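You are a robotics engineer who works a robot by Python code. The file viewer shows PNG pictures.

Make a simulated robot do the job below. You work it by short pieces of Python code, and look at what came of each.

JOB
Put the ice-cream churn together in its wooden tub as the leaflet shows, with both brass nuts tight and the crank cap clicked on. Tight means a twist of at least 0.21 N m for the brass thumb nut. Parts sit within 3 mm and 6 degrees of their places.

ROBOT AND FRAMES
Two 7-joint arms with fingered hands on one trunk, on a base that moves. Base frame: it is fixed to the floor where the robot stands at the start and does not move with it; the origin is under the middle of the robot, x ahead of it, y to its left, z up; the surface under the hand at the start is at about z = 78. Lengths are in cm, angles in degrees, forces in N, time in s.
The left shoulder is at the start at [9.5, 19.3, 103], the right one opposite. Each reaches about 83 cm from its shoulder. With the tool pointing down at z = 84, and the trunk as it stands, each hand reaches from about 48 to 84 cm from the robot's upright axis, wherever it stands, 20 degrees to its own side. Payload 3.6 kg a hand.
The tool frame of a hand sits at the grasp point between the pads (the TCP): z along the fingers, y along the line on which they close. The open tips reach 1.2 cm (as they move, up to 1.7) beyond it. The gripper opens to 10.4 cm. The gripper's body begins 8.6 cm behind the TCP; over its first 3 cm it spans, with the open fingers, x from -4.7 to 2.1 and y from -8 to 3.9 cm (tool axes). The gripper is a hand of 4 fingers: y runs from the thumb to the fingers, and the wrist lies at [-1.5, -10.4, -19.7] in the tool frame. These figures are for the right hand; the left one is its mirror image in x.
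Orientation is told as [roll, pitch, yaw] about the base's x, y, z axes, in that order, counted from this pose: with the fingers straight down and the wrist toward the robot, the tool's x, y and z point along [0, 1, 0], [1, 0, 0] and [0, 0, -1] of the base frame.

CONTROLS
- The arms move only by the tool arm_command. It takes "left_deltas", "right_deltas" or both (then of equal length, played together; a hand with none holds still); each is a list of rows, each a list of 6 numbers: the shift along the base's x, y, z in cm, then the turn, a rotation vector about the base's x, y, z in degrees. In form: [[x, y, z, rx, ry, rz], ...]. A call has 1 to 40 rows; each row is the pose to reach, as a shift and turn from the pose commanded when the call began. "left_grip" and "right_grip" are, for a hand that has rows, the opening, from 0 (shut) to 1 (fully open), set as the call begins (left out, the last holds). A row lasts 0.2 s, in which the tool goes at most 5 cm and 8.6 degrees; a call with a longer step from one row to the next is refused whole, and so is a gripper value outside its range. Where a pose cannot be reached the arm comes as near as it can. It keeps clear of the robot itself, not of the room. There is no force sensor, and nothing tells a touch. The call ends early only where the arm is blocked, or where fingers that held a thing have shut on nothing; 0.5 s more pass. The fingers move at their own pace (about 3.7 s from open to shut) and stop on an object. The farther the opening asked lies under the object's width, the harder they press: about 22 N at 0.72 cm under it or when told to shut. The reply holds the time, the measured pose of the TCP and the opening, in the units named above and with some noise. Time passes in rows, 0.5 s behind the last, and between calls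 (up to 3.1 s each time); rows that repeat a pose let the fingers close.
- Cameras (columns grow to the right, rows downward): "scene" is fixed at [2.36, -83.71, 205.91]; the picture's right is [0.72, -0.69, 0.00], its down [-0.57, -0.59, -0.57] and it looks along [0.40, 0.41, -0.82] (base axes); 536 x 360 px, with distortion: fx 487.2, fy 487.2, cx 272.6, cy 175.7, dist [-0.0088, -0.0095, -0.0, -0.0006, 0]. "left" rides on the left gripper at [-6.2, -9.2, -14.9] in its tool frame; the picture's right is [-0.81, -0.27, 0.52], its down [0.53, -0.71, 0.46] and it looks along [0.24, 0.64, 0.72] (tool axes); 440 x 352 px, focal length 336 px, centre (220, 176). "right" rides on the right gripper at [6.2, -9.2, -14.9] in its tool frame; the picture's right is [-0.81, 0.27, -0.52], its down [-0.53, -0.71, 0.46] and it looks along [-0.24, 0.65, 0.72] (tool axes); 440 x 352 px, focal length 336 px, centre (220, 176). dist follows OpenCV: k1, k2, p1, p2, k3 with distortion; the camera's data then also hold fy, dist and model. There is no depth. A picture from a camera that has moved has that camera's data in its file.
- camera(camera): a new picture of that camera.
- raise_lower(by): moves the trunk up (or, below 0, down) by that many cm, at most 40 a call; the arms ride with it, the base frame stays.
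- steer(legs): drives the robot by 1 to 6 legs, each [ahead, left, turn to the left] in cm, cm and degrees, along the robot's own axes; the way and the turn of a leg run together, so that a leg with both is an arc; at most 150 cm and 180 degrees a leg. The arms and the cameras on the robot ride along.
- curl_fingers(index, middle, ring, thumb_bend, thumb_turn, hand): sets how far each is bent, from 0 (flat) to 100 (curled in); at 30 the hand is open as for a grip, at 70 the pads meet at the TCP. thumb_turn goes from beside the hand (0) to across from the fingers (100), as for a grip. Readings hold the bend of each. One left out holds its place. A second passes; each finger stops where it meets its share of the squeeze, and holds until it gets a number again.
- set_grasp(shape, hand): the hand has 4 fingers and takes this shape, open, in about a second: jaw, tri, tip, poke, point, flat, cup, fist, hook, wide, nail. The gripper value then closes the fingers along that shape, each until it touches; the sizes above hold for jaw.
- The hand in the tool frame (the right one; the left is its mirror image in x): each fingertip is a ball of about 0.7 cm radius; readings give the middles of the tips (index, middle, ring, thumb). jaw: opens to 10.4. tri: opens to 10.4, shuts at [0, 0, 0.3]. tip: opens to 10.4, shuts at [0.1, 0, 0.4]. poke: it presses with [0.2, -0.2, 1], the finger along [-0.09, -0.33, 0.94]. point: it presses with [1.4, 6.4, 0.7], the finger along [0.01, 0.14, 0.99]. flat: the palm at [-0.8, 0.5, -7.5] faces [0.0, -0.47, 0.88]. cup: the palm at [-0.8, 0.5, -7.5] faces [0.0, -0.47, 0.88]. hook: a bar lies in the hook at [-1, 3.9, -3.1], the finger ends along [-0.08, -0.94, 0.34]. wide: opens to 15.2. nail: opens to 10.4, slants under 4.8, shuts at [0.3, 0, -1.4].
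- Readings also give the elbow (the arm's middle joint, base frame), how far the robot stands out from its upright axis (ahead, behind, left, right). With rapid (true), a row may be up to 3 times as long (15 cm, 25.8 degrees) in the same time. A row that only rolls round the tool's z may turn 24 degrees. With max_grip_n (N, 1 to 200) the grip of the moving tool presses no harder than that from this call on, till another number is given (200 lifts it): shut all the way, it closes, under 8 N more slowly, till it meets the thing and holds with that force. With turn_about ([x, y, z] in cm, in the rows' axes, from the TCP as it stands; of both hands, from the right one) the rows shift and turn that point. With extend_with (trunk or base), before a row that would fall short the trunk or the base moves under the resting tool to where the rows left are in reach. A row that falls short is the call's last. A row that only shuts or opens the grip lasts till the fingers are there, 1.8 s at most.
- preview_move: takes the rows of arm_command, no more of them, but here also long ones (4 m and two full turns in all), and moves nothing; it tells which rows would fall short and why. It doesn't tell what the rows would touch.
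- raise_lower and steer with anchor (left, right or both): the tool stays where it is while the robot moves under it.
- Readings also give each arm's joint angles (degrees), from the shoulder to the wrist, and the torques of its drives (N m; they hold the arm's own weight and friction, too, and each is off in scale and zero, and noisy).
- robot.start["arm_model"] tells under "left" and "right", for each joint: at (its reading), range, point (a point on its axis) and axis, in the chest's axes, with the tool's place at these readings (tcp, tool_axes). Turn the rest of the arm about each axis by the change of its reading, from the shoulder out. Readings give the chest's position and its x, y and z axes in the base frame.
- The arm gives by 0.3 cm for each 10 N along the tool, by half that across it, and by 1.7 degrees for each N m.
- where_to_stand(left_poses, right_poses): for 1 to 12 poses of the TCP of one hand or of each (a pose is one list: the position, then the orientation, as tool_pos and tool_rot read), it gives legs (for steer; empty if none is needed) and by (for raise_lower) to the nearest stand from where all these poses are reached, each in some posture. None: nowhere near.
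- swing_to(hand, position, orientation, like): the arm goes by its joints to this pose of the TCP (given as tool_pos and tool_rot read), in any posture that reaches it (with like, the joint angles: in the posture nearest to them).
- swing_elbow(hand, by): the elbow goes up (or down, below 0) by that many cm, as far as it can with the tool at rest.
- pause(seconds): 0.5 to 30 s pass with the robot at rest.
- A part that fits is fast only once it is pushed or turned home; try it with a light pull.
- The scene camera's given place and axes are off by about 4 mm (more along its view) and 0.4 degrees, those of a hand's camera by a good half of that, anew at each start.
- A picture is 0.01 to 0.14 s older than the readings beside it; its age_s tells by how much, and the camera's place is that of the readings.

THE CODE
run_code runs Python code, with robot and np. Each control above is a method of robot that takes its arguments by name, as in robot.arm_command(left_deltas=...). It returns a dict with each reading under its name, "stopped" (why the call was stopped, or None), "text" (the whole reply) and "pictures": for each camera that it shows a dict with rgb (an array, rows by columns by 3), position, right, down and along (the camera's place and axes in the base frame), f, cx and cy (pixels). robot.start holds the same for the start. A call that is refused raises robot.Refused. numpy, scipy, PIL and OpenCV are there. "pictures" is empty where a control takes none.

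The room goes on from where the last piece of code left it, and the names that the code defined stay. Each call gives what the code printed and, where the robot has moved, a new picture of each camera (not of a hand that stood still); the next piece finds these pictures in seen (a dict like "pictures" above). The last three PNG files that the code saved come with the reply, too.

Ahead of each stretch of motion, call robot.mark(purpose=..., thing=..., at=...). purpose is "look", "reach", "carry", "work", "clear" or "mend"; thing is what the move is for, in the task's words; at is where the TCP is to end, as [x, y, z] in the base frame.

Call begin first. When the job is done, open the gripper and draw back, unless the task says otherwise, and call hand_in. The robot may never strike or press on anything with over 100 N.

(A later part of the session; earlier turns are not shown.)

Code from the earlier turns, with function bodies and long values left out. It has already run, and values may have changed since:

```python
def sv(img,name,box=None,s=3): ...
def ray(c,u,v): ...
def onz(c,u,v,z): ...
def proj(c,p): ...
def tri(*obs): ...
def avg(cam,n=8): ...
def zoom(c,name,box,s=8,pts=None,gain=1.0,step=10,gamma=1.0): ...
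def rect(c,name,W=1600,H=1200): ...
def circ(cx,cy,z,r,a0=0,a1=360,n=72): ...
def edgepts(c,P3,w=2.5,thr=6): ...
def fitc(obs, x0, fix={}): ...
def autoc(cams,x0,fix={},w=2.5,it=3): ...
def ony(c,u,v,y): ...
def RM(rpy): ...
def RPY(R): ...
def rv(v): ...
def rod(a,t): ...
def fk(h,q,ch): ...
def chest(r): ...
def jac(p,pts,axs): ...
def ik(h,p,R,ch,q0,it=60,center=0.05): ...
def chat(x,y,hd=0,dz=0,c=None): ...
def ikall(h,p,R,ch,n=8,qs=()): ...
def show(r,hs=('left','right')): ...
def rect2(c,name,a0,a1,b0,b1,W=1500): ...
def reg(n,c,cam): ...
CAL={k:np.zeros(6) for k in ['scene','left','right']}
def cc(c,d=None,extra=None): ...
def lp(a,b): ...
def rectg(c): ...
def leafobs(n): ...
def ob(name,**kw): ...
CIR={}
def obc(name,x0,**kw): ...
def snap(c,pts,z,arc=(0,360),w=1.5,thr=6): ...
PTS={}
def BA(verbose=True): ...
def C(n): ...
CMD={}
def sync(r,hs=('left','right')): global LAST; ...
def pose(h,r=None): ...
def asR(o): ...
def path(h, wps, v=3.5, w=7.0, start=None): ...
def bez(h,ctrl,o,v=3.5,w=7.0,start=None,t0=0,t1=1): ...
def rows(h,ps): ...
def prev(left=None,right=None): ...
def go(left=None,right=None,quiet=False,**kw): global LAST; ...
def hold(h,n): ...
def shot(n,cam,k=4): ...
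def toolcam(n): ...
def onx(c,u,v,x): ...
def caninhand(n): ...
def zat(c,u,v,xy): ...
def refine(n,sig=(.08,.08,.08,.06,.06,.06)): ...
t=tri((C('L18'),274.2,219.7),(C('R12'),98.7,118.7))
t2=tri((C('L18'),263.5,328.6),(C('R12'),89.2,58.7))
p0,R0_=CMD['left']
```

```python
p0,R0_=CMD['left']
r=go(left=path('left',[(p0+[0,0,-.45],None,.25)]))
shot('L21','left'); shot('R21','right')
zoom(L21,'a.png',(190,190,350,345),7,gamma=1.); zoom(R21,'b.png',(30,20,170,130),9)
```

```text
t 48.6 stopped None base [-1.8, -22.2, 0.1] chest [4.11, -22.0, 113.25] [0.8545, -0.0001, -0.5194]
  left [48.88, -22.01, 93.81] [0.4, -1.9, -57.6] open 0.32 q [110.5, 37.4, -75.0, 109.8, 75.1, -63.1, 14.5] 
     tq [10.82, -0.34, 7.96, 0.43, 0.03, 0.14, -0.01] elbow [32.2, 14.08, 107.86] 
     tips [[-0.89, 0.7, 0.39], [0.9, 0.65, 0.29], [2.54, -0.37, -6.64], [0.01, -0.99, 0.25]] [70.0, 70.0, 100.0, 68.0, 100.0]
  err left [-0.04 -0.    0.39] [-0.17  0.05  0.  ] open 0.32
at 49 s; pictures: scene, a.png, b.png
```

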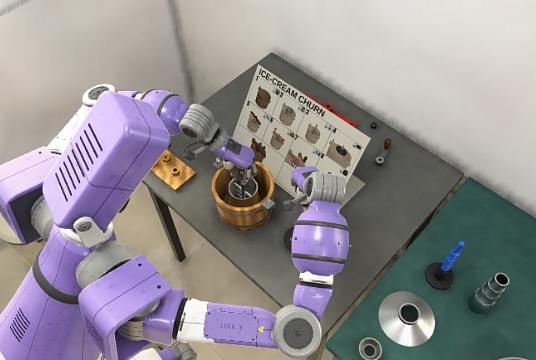

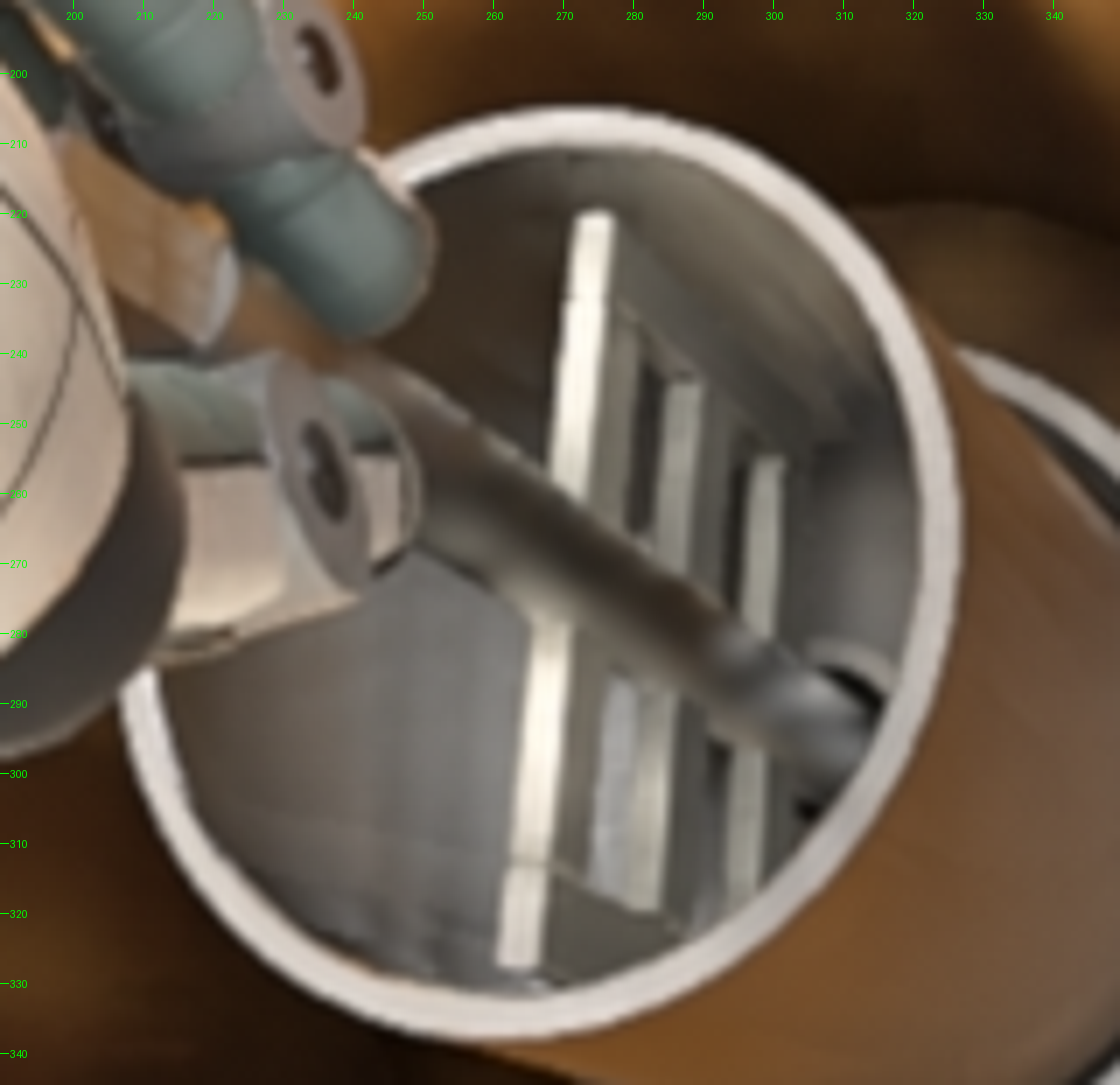

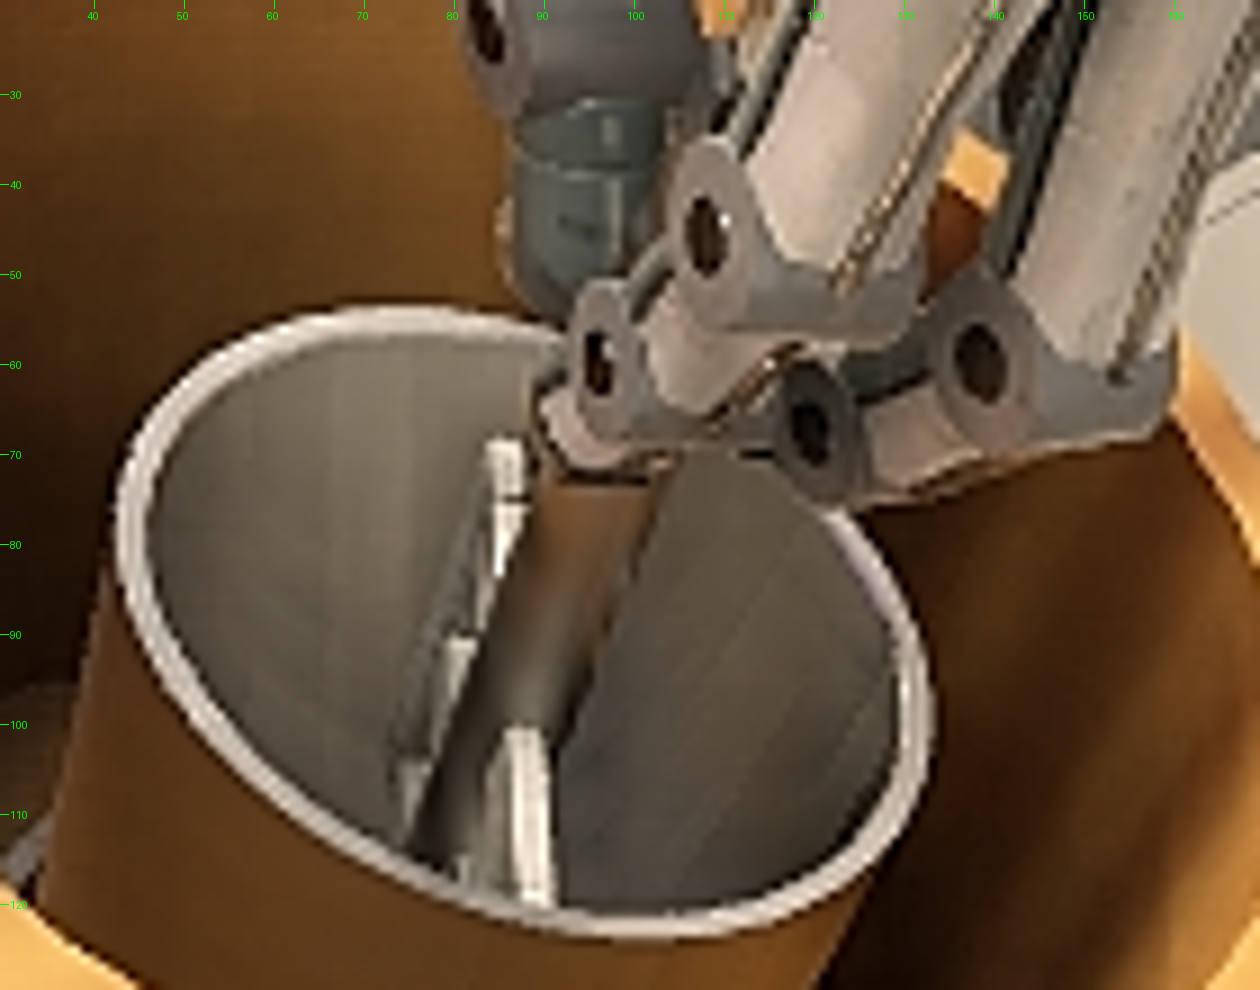

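```python
robot.mark(purpose='clear',thing='dasher',at=[44,-2,107])
p0,R0_=CMD['left']
r=go(left=[(p0+[0,0,.3],R0_)]*4,left_grip=0.45)
shot('L22','left'); shot('R22','right')
zoom(L22,'a.png',(170,170,350,345),6,gamma=1.); zoom(R22,'b.png',(30,0,170,130),8)
```

```text
t 49.9 stopped None base [-1.8, -22.2, 0.1] chest [4.13, -22.0, 113.25] [0.8544, -0.0001, -0.5196]
  left [48.89, -22.01, 93.79] [0.3, -1.6, -57.6] open 4.16 q [110.5, 37.3, -75.0, 109.7, 75.2, -63.3, 14.4] 
     tq [12.7, -0.11, 10.52, 0.84, 0.02, 0.44, 0.03] elbow [32.24, 13.83, 107.74] 
     tips [[-0.88, 2.95, 0.44], [0.88, 3.02, 0.44], [2.51, -0.59, -5.75], [0.0, -3.05, 0.31]] [52.0, 53.0, 97.0, 55.0, 100.0]
  err left [-0.03 -0.    0.07] [0.03 0.29 0.  ] open 4.16
at 50 s; pictures: scene, left, a.png, b.png
```

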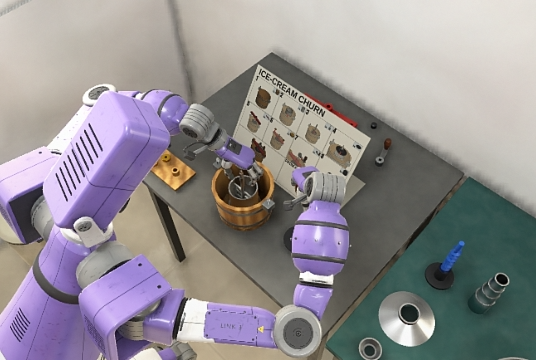

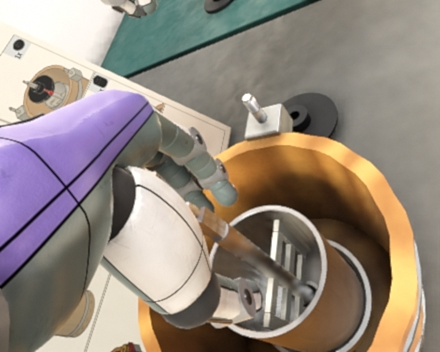

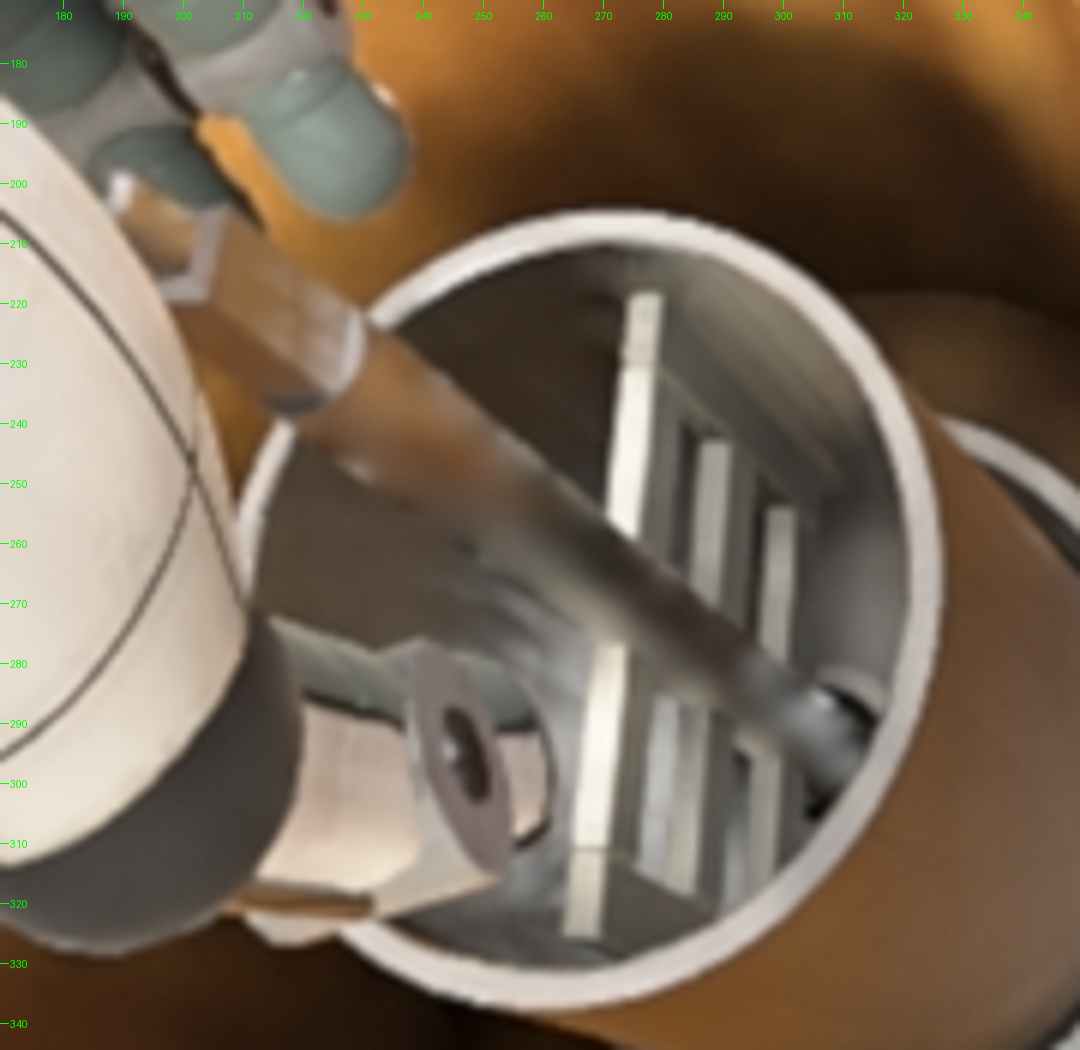

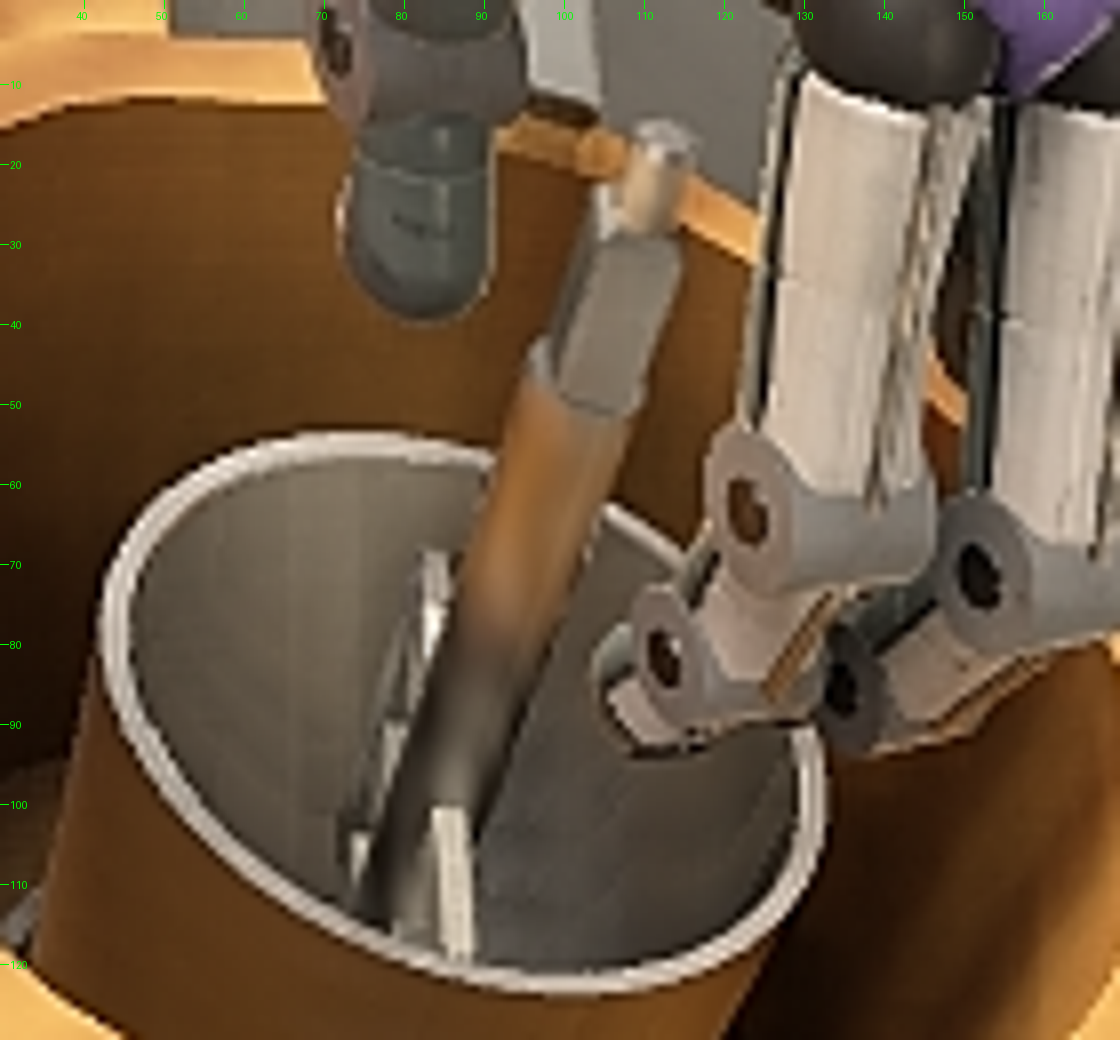

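```python
p0,R0_=CMD['left']
b=path('left',[(p0+[0,0,5],None,1.7)]); b+=bez('left',[p0+[0,0,13],[43,-3,108]],[0,0,-55],start=b[-1],t0=.3)
LID=np.array([52.47,-41.26])
robot.mark(purpose='reach',thing='lid',at=[52.5,-41.3,80.3])
r=robot.set_grasp(shape='tri',hand='right'); LAST=r
a=bez('right',[np.r_[LID,82.6]],[0,0,35],v=2)
t=prev(left=b,right=a); print(t)
r=go(left=b,right=a,right_grip=0.5); shot('L23','left'); shot('R23','right')
zoom(R23,'a.png',(110,170,300,352),6,gamma=.6,pts=proj(C('R23'),circ(*CIR['boss']['x'],n=24))); zoom(L23,'b.png',(240,40,420,220),6)
```

```text
every row is in reach
left fingertips at the last pose, as now bent (base frame): [[44.1, -5.9, 107.6], [45.4, -4.9, 107.6], [44.6, -0.9, 113.5], [41.2, -0.4, 107.7]]
right fingertips at the last pose, as now bent (base frame): [[56.7, -37.1, 82.3], [57.7, -38.5, 82.2], [53.1, -43.7, 87.7], [47.5, -44.6, 82.4]]
t 53.6 stopped None base [-1.8, -22.2, 0.1] chest [4.14, -22.02, 113.36] [0.8548, -0.0002, -0.519]
  left [42.89, -2.93, 107.94] [0.0, -0.1, -55.2] open 4.67 q [120.3, 66.4, -58.2, 115.6, 105.7, -80.7, -2.3] 
     tq [9.43, -0.27, 8.77, -1.76, 0.09, 0.4, -0.01] elbow [20.6, 24.99, 113.57] 
     tips [[-0.85, 3.12, 0.34], [0.88, 3.02, 0.44], [2.54, -0.71, -5.44], [-0.01, -3.09, 0.31]] [52.0, 52.0, 95.0, 52.0, 100.0]
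  right [52.13, -41.25, 82.57] [0.0, 0.1, 35.0] open 5.13 q [85.8, 58.1, -62.8, 106.5, 65.3, -54.9, 10.8] 
     tq [12.27, 4.19, 7.81, 2.49, -0.05, 0.67, 0.11] elbow [21.74, -66.52, 102.65] 
     tips [[0.9, 3.28, 0.35], [-0.88, 3.28, 0.37], [-2.51, -0.67, -5.64], [0.0, -3.44, 0.34]] [50.0, 50.0, 95.0, 50.0, 100.0]
  err left [-0.11  0.07 -0.06] [-0.08 -0.06 -0.2 ] open 4.67
  err right [-0.34  0.01 -0.03] [-0.06  0.08 -0.  ] open 5.13
at 54 s; pictures: scene, right, left, a.png, b.png
```

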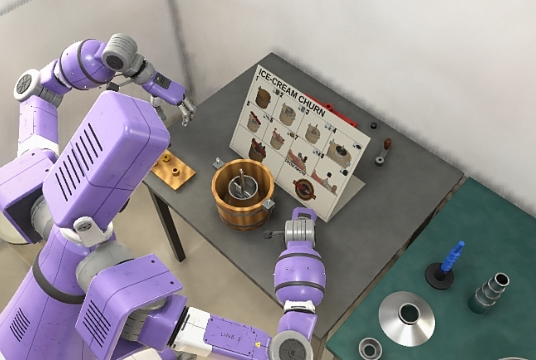

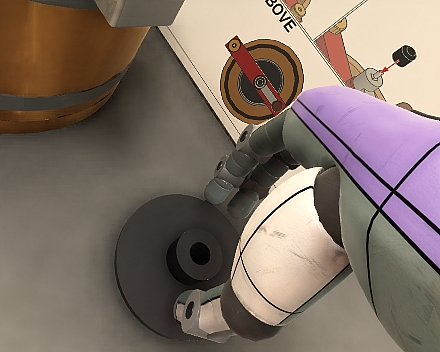

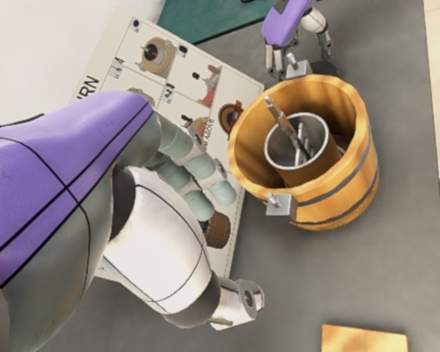

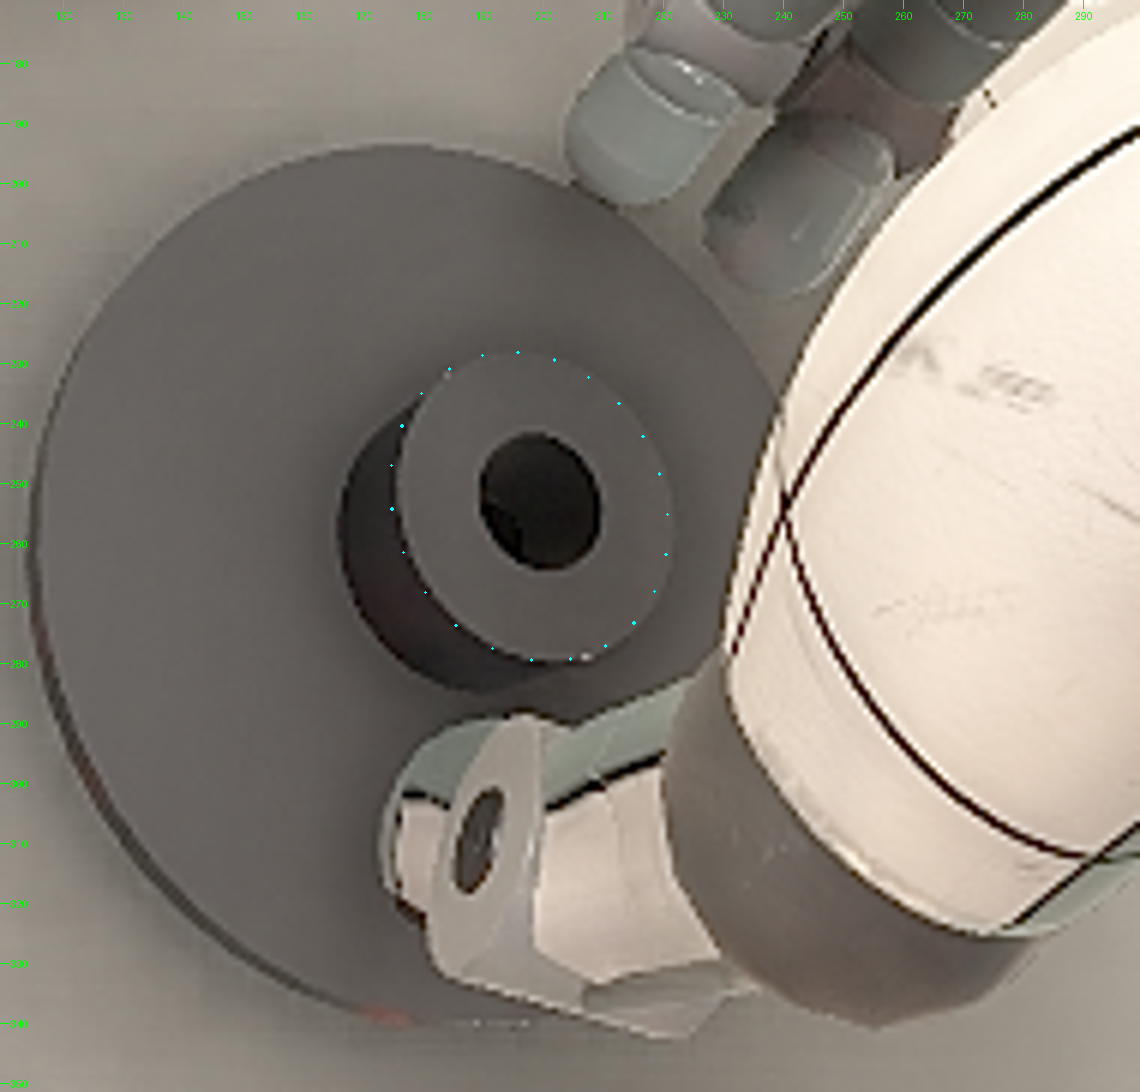

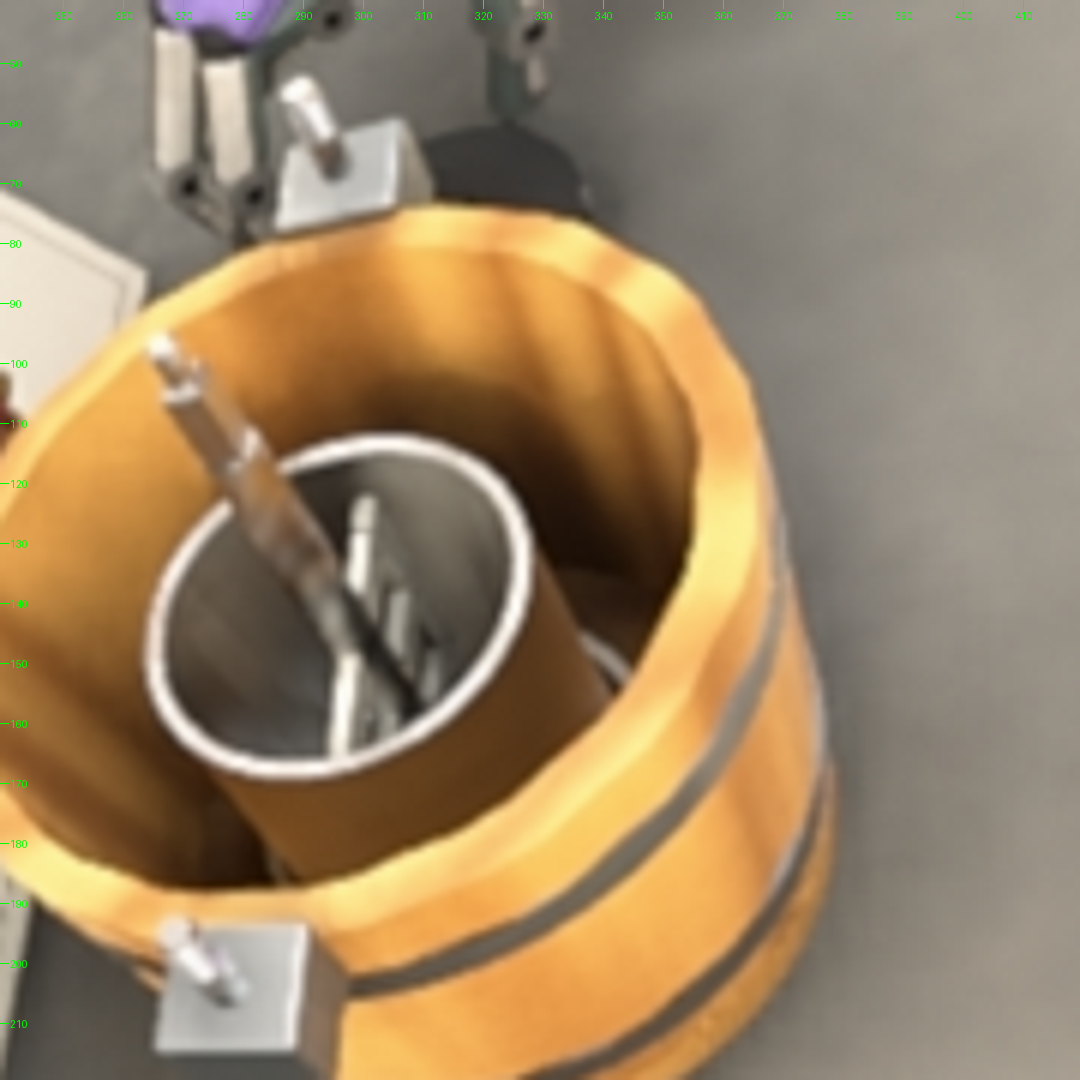

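```python
ob('lidh',R23=(199.2,252.9))
obc('lid',0,R23=snap(R23,[(120,232),(140,204),(175,193.3),(205,200),(230,222)],79,(20,120),thr=3))
print(leafobs('R23'),leafobs('L23'))
ob('sRtop',L23=(289.3,54.5)); ob('sLtop',L23=(268.7,195)); ob('bL3',L23=(291,193.3)); ob('bL4',L23=(289.3,214.7)); ob('bL1',L23=(265,214.7)); ob('bR1',L23=(285.2,77.3)); ob('bR3',L23=(306.5,59))
ob('dtop2',L23=(266,97.2),R12=(112.7,17.2))
BA(False); print(CAL,PTS['lidh'],PTS['dtop2'],CIR['boss']['x'],CIR['lid']['x'])
print(fitc([(C('R23'),[(189.2,252),(198.3,241.3),(209.4,254),(200.5,264.5)])],[52.5,-41.3,80.4,.7],{2:80.4}))
LID=PTS['lidh'][:2].copy(); Rg=CMD['right'][1]
r=go(right=path('right',[(np.r_[LID+[.05,0],80.3],None,.8)]))
r=go(right=hold('right',4),right_grip=0.0,max_grip_n=14); shot('R24','right')
robot.mark(purpose='carry',thing='lid',at=[48.9,-21.9,90.8])
r=go(right=path('right',[(CMD['right'][0]+[0,0,2],None,.7)])); shot('R25','right')
zoom(R24,'a.png',(110,150,300,352),5,gamma=.6);zoom(R25,'b.png',(110,150,300,352),5,gamma=.6)
```

```text
1 5
{'scene': array([ 0.04,  0.19, -0.25, -0.06, -0.26,  0.36]), 'left': array([-0.03, -0.08, -0.12,  0.05,  0.06,  0.04]), 'right': array([ 0.11, -0.08,  0.57,  0.02, -0.08,  0.18])} [ 52.53 -41.22  80.43] [ 48.65 -21.9   97.69] [ 52.53 -41.23  80.45   1.51] [ 52.53 -41.24  79.07   4.4 ]
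(array([ 52.56, -41.22,  80.4 ,   0.67]), 0.01, 4)
t 54.5 stopped None base [-1.8, -22.2, 0.1] chest [4.14, -22.02, 113.34] [0.8547, -0.0001, -0.5192]
  right [52.35, -41.27, 80.4] [0.0, 0.0, 35.0] open 5.14 q [85.3, 57.7, -66.0, 104.7, 63.9, -51.2, 10.7] 
     tq [11.73, 4.42, 7.6, 2.69, -0.1, 0.57, 0.11] elbow [21.97, -66.04, 102.18] 
     tips [[0.9, 3.28, 0.35], [-0.88, 3.28, 0.37], [-2.51, -0.67, -5.64], [0.0, -3.44, 0.34]] [50.0, 50.0, 95.0, 50.0, 100.0]
  err right [-0.23 -0.05  0.1 ] [-0. -0. -0.] open 5.14
t 56.8 stopped None base [-1.8, -22.2, 0.1] chest [4.14, -22.03, 113.34] [0.8547, -0.0001, -0.5192]
  right [52.34, -41.28, 80.4] [-0.1, 0.1, 35.0] open 2.27 q [85.3, 57.7, -66.0, 104.7, 63.9, -51.3, 10.8] 
     tq [12.5, 3.52, 7.58, 2.48, -0.02, 0.67, 0.08] elbow [21.97, -66.04, 102.18] 
     tips [[0.9, 1.57, 0.36], [-0.91, 1.75, 0.33], [-2.49, -0.58, -6.33], [0.14, -2.11, 0.21]] [63.0, 62.0, 100.0, 60.0, 100.0]
  err right [-0.24 -0.06  0.1 ] [-0.14  0.02  0.  ] open 2.27
t 57.8 stopped None base [-1.8, -22.2, 0.1] chest [4.14, -22.03, 113.34] [0.8547, -0.0001, -0.5192]
  right [52.32, -41.15, 82.3] [-0.1, 0.1, 35.0] open 2.27 q [87.1, 58.1, -64.9, 106.1, 65.3, -53.9, 11.2] 
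     tq [12.85, 3.37, 7.83, 2.13, -0.04, 0.67, 0.11] elbow [21.82, -66.4, 103.05] 
     tips [[0.9, 1.57, 0.36], [-0.91, 1.75, 0.33], [-2.49, -0.46, -6.44], [0.14, -2.11, 0.21]] [63.0, 63.0, 100.0, 60.0, 100.0]
  err right [-0.26  0.07  0.  ] [-0.14  0.02  0.  ] open 2.27
at 58 s; pictures: scene, right, a.png, b.png
```

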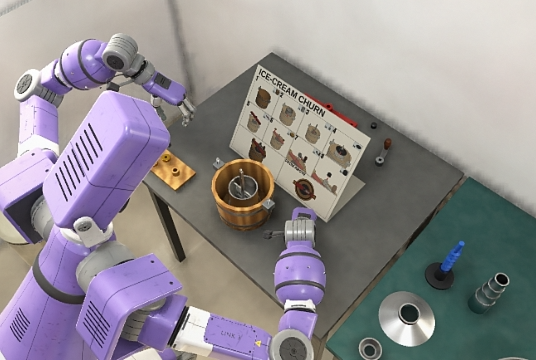

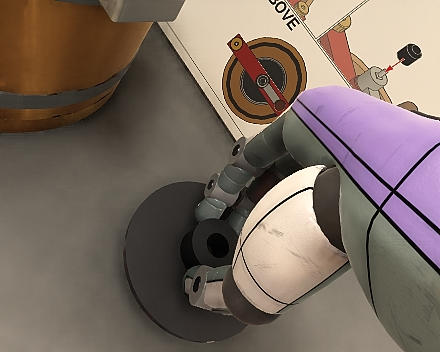

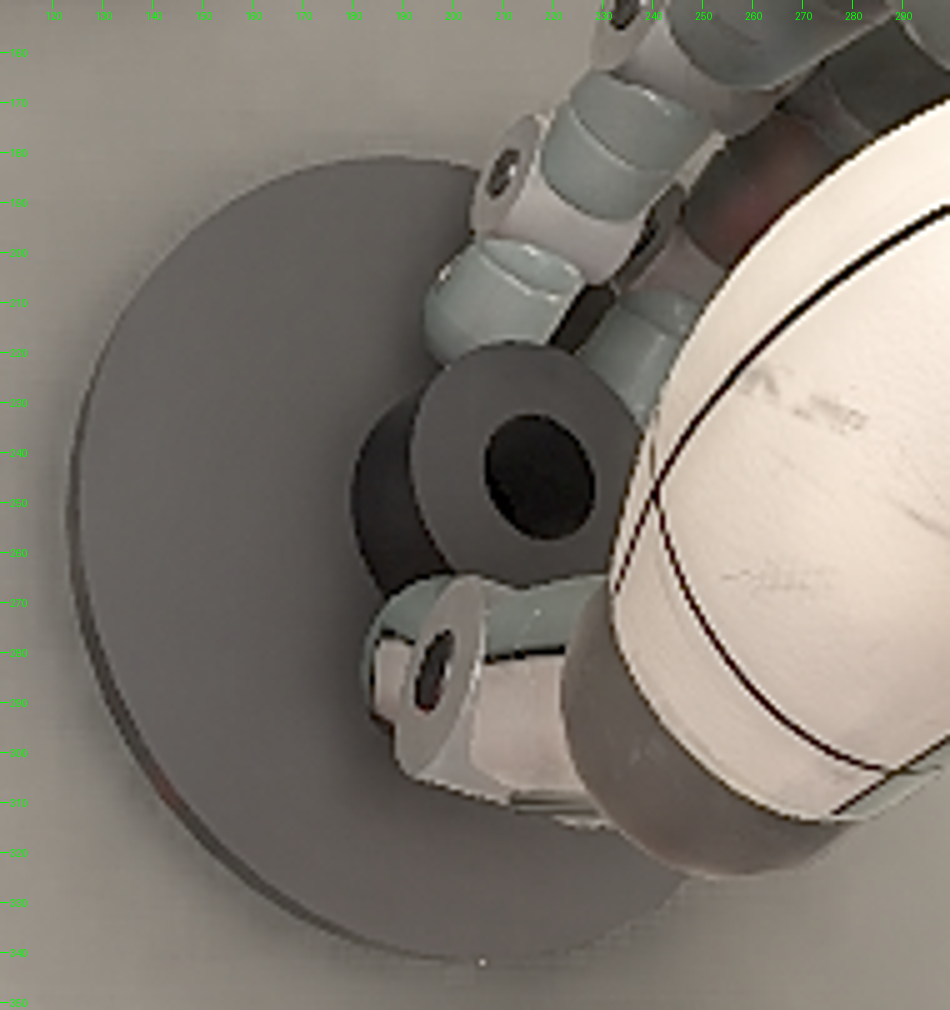

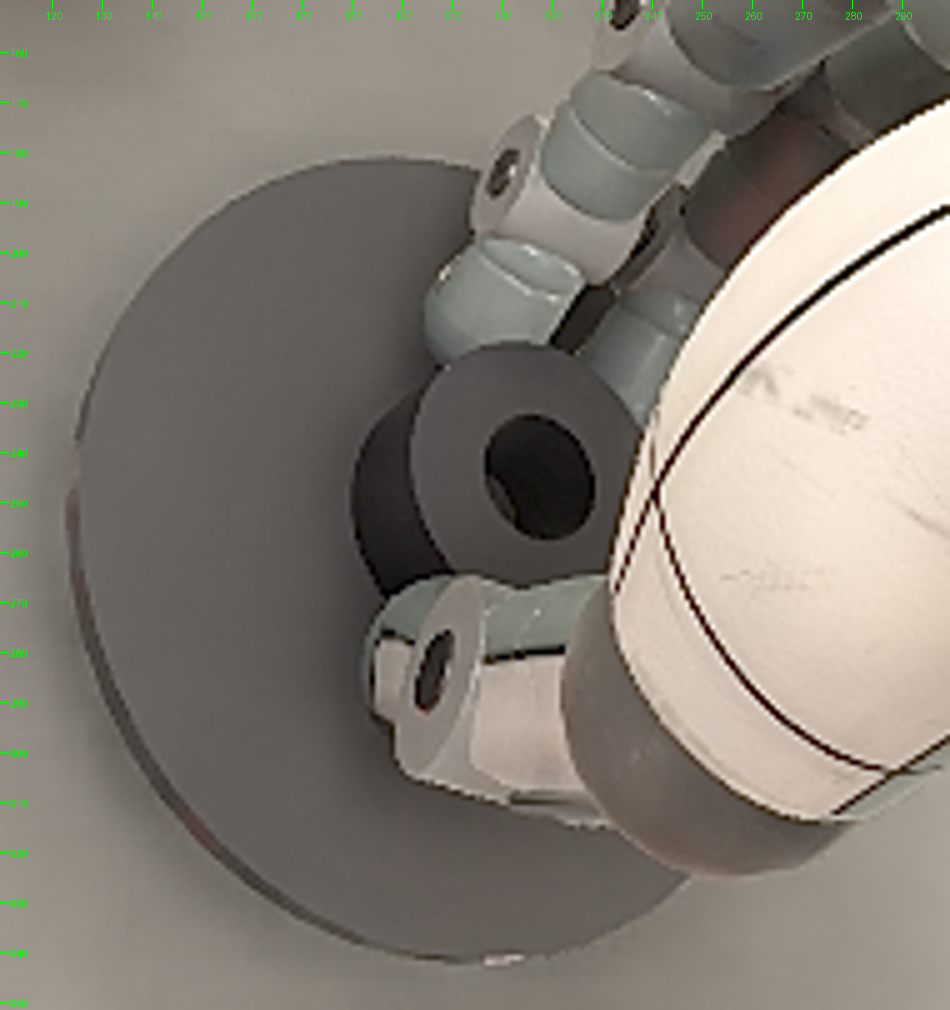

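```python
t=toolcam('R25'); hole=onz(t,217.4,244.7,-.03); print(hole)
print(fitc([(t,snap(R25,[(126,232),(148,193),(186,180.5),(203,182.5)],81,(45,120),thr=3))],[0,0,1.35,4.4],{3:4.4}))
Rg=CMD['right'][1]; p0=CMD['right'][0]; PIN=PTS['dtop2'].copy()
tp=np.r_[PIN[:2],101.8]-Rg@hole
a=bez('right',[p0+[0,-1,22],[50,-30,105],tp+[0,0,3],tp],Rg,v=3)
print(np.array([x[0] for x in a])); print(prev(right=a))
r=go(right=a); shot('R26','right'); shot('L26','left')
zoom(R26,'a.png',(60,150,300,352),5,gamma=.7);zoom(L26,'b.png',(190,0,340,150),8,gamma=.7)
```

```text
[-0.07 -0.01 -0.03]
(array([ 0.2 , -0.99,  0.01,  4.4 ]), 0.013, 32)
[[ 52.57 -41.27  83.78]
 [ 52.53 -41.21  86.75]
 [ 52.44 -40.92  89.71]
 [ 52.3  -40.34  92.61]
 [ 52.07 -39.38  95.41]
 [ 51.76 -37.96  98.  ]
 [ 51.36 -36.07 100.24]
 [ 50.88 -33.73 102.  ]
 [ 50.35 -31.06 103.19]
 [ 49.8  -28.22 103.82]
 [ 49.25 -25.31 103.86]
 [ 48.75 -22.54 103.  ]
 [ 48.62 -21.83 101.77]]
every row is in reach
right fingertips at the last pose, as now bent (base frame): [[49.3, -20.1, 101.4], [50.4, -21.5, 101.4], [49.5, -24.1, 108.3], [46.7, -22.9, 101.5]]
t 60.8 stopped None base [-1.8, -22.2, 0.1] chest [4.15, -22.04, 113.38] [0.8548, -0.0001, -0.519]
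  right [48.5, -21.87, 101.79] [-0.1, 0.1, 35.0] open 2.24 q [114.6, 30.2, -64.4, 112.3, 67.2, -85.9, 42.0] 
     tq [14.33, -0.29, 7.6, 0.55, -0.46, 0.71, 0.08] elbow [34.08, -54.78, 110.21] 
     tips [[0.9, 1.57, 0.36], [-0.78, 1.76, 0.45], [-2.53, -0.42, -6.5], [0.05, -2.08, 0.31]] [63.0, 62.0, 100.0, 60.0, 100.0]
  err right [-0.12 -0.04  0.02] [-0.14  0.02  0.  ] open 2.24
at 61 s; pictures: scene, right, a.png, b.png
```

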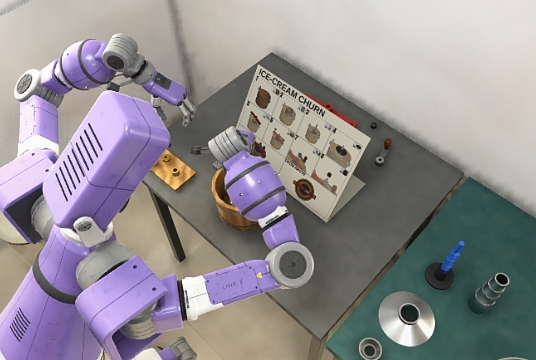

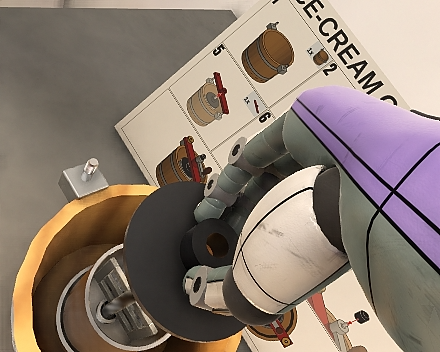

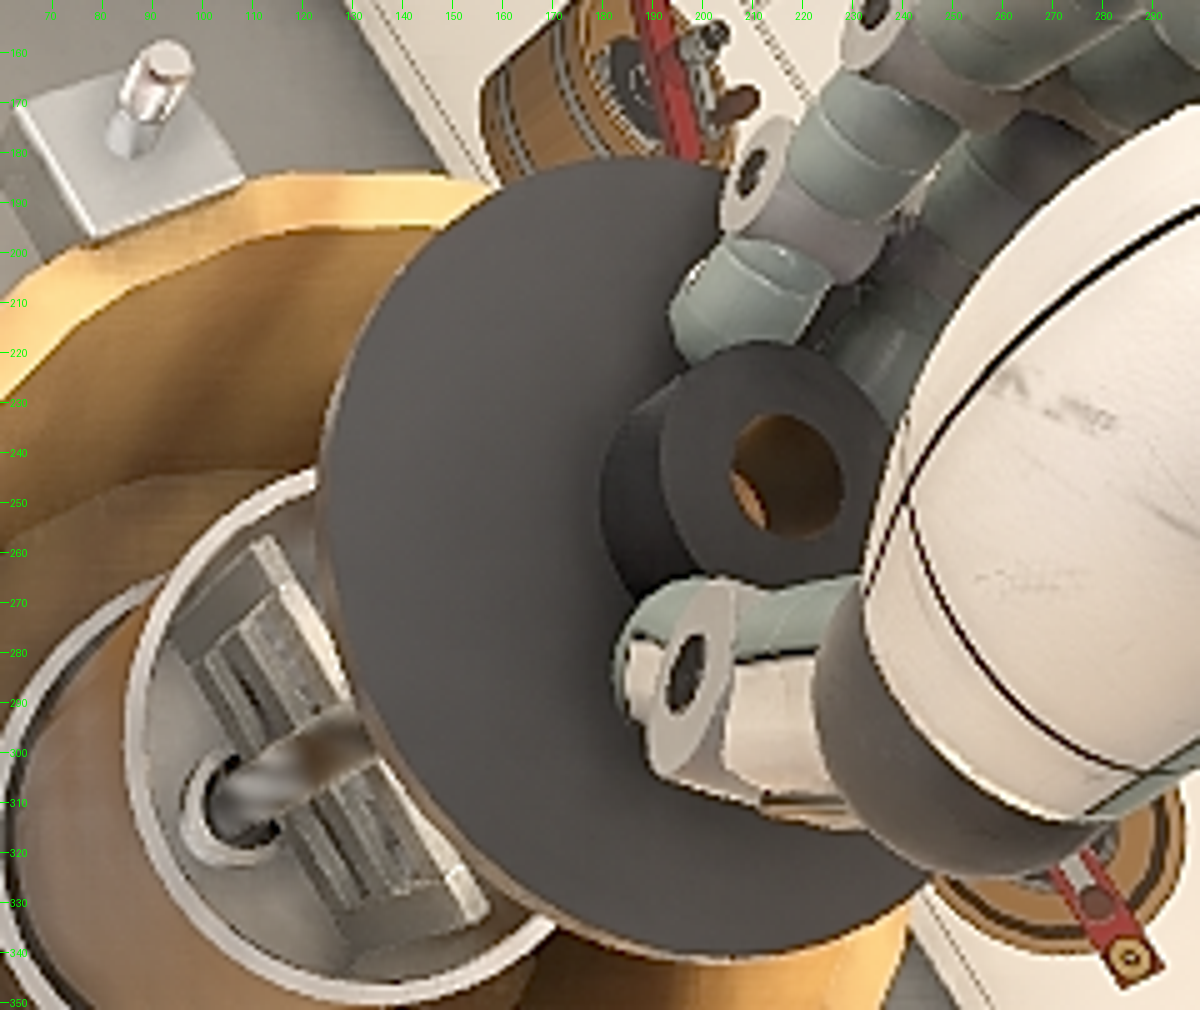

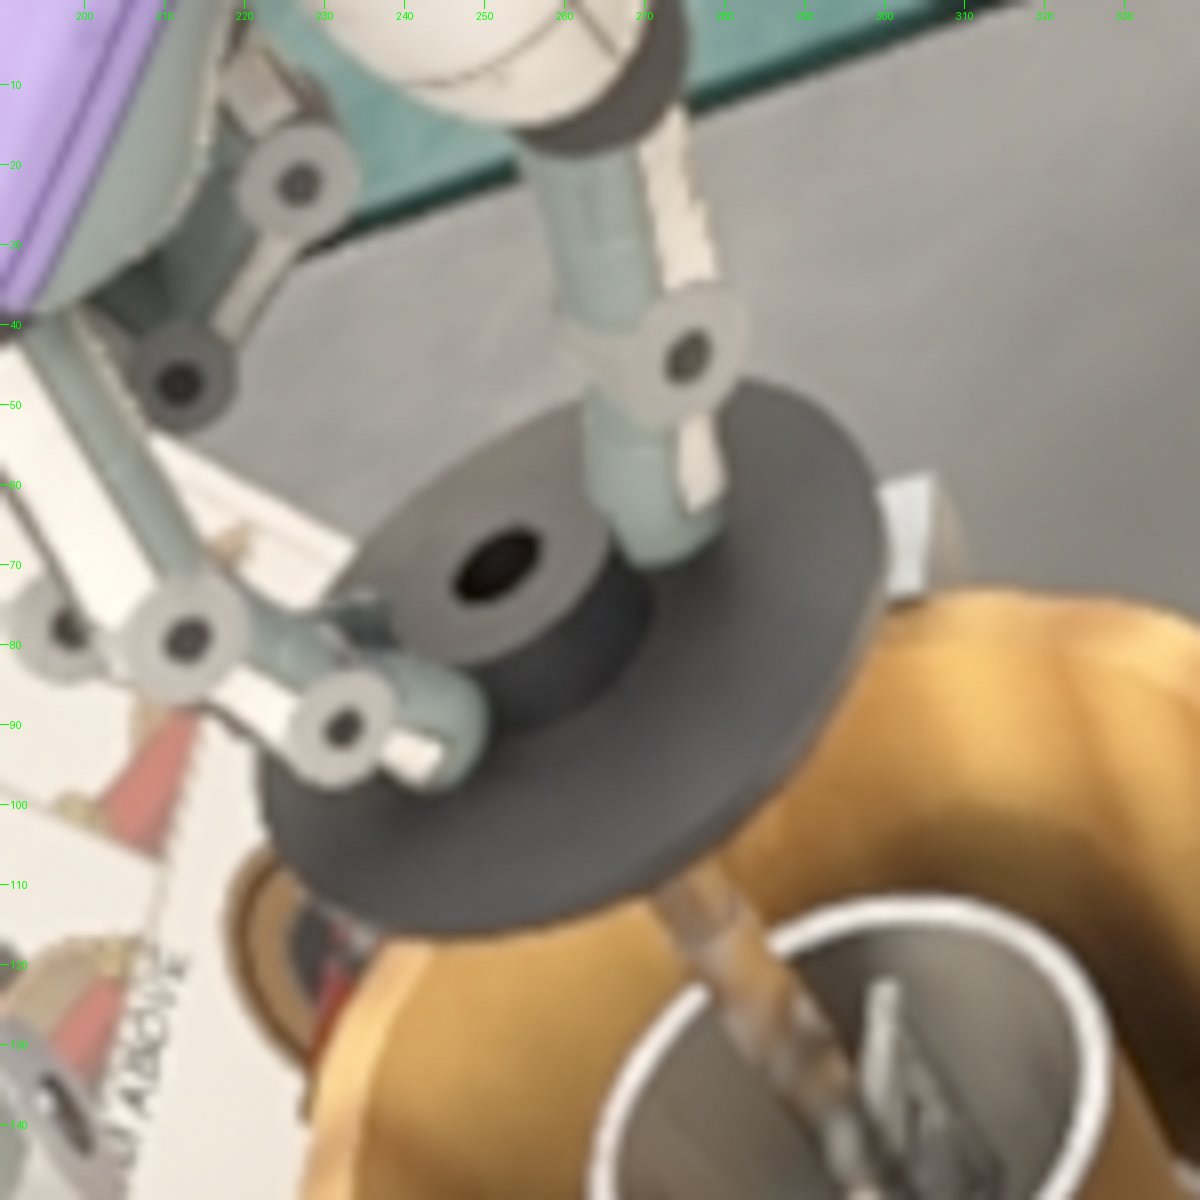

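```python
ob('sLtop',R26=(93.4,161.5)); ob('bL3',R26=(78.3,197.7)); ob('bL2',R26=(108.8,185)); leafobs('R26'); refine('R26')
H=tri((C('L23'),251.5,70.2),(C('R26'),217.2,244.8)); p,R=pose('right'); print(H,p+R@hole,PIN)
d=PIN[:2]-H[0][:2]; print(d)
p0=CMD['right'][0]
r=go(right=path('right',[(p0+[d[0],d[1],-1.2],None,.6),(p0+[d[0],d[1],-2.8],None,.6)]))
p,R=pose('right'); d2=PIN[:2]-(H[0]+p-pose('right',R26['read'])[0])[:2]; print(d2)
p0=CMD['right'][0]
r=go(right=path('right',[(p0+[d2[0]*.7,d2[1]*.7,-.3],None,.3),(p0+[d2[0]*.7,d2[1]*.7,-1.0],None,.35)]))
shot('R27','right'); shot('L27','left')
zoom(R27,'a.png',(60,150,300,352),5,gamma=.7);zoom(L27,'b.png',(190,20,340,170),7,gamma=.7)
```

```text
R26 shift [-0.    0.04  0.01] [ 0.04 -0.01 -0.02]
(array([ 48.58, -21.89, 101.98]), [0.02, 0.02]) [ 48.53 -21.94 101.82] [ 48.65 -21.9   97.69]
[ 0.08 -0.01]
t 62.3 stopped None base [-1.8, -22.2, 0.1] chest [4.14, -22.03, 113.38] [0.8548, -0.0001, -0.5189]
  right [48.69, -21.62, 98.95] [-0.1, 0.1, 35.0] open 2.37 q [111.1, 31.0, -66.0, 113.9, 63.7, -83.7, 42.5] 
     tq [14.7, -0.47, 7.69, 1.14, -0.47, 0.67, 0.14] elbow [33.66, -54.88, 108.48] 
     tips [[0.79, 1.65, 0.41], [-0.78, 1.76, 0.45], [-2.53, -0.42, -6.5], [-0.1, -2.07, 0.24]] [63.0, 62.0, 100.0, 59.0, 100.0]
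  err right [-0.01  0.22 -0.02] [-0.14  0.02  0.  ] open 2.37
[-0.11 -0.26]
t 63.5 stopped None base [-1.8, -22.2, 0.1] chest [4.14, -22.03, 113.38] [0.8548, -0.0001, -0.5189]
  right [48.59, -21.86, 97.99] [-0.1, 0.1, 35.0] open 2.38 q [110.0, 31.5, -66.4, 114.4, 62.6, -82.9, 42.5] 
     tq [14.15, 0.13, 7.41, 1.08, -0.44, 0.65, 0.11] elbow [33.65, -55.24, 107.94] 
     tips [[0.79, 1.65, 0.41], [-0.78, 1.76, 0.45], [-2.53, -0.42, -6.5], [0.1, -2.02, 0.28]] [63.0, 62.0, 100.0, 59.0, 100.0]
  err right [-0.03  0.17  0.02] [-0.14  0.02  0.  ] open 2.38
at 64 s; pictures: scene, right, a.png, b.png
```

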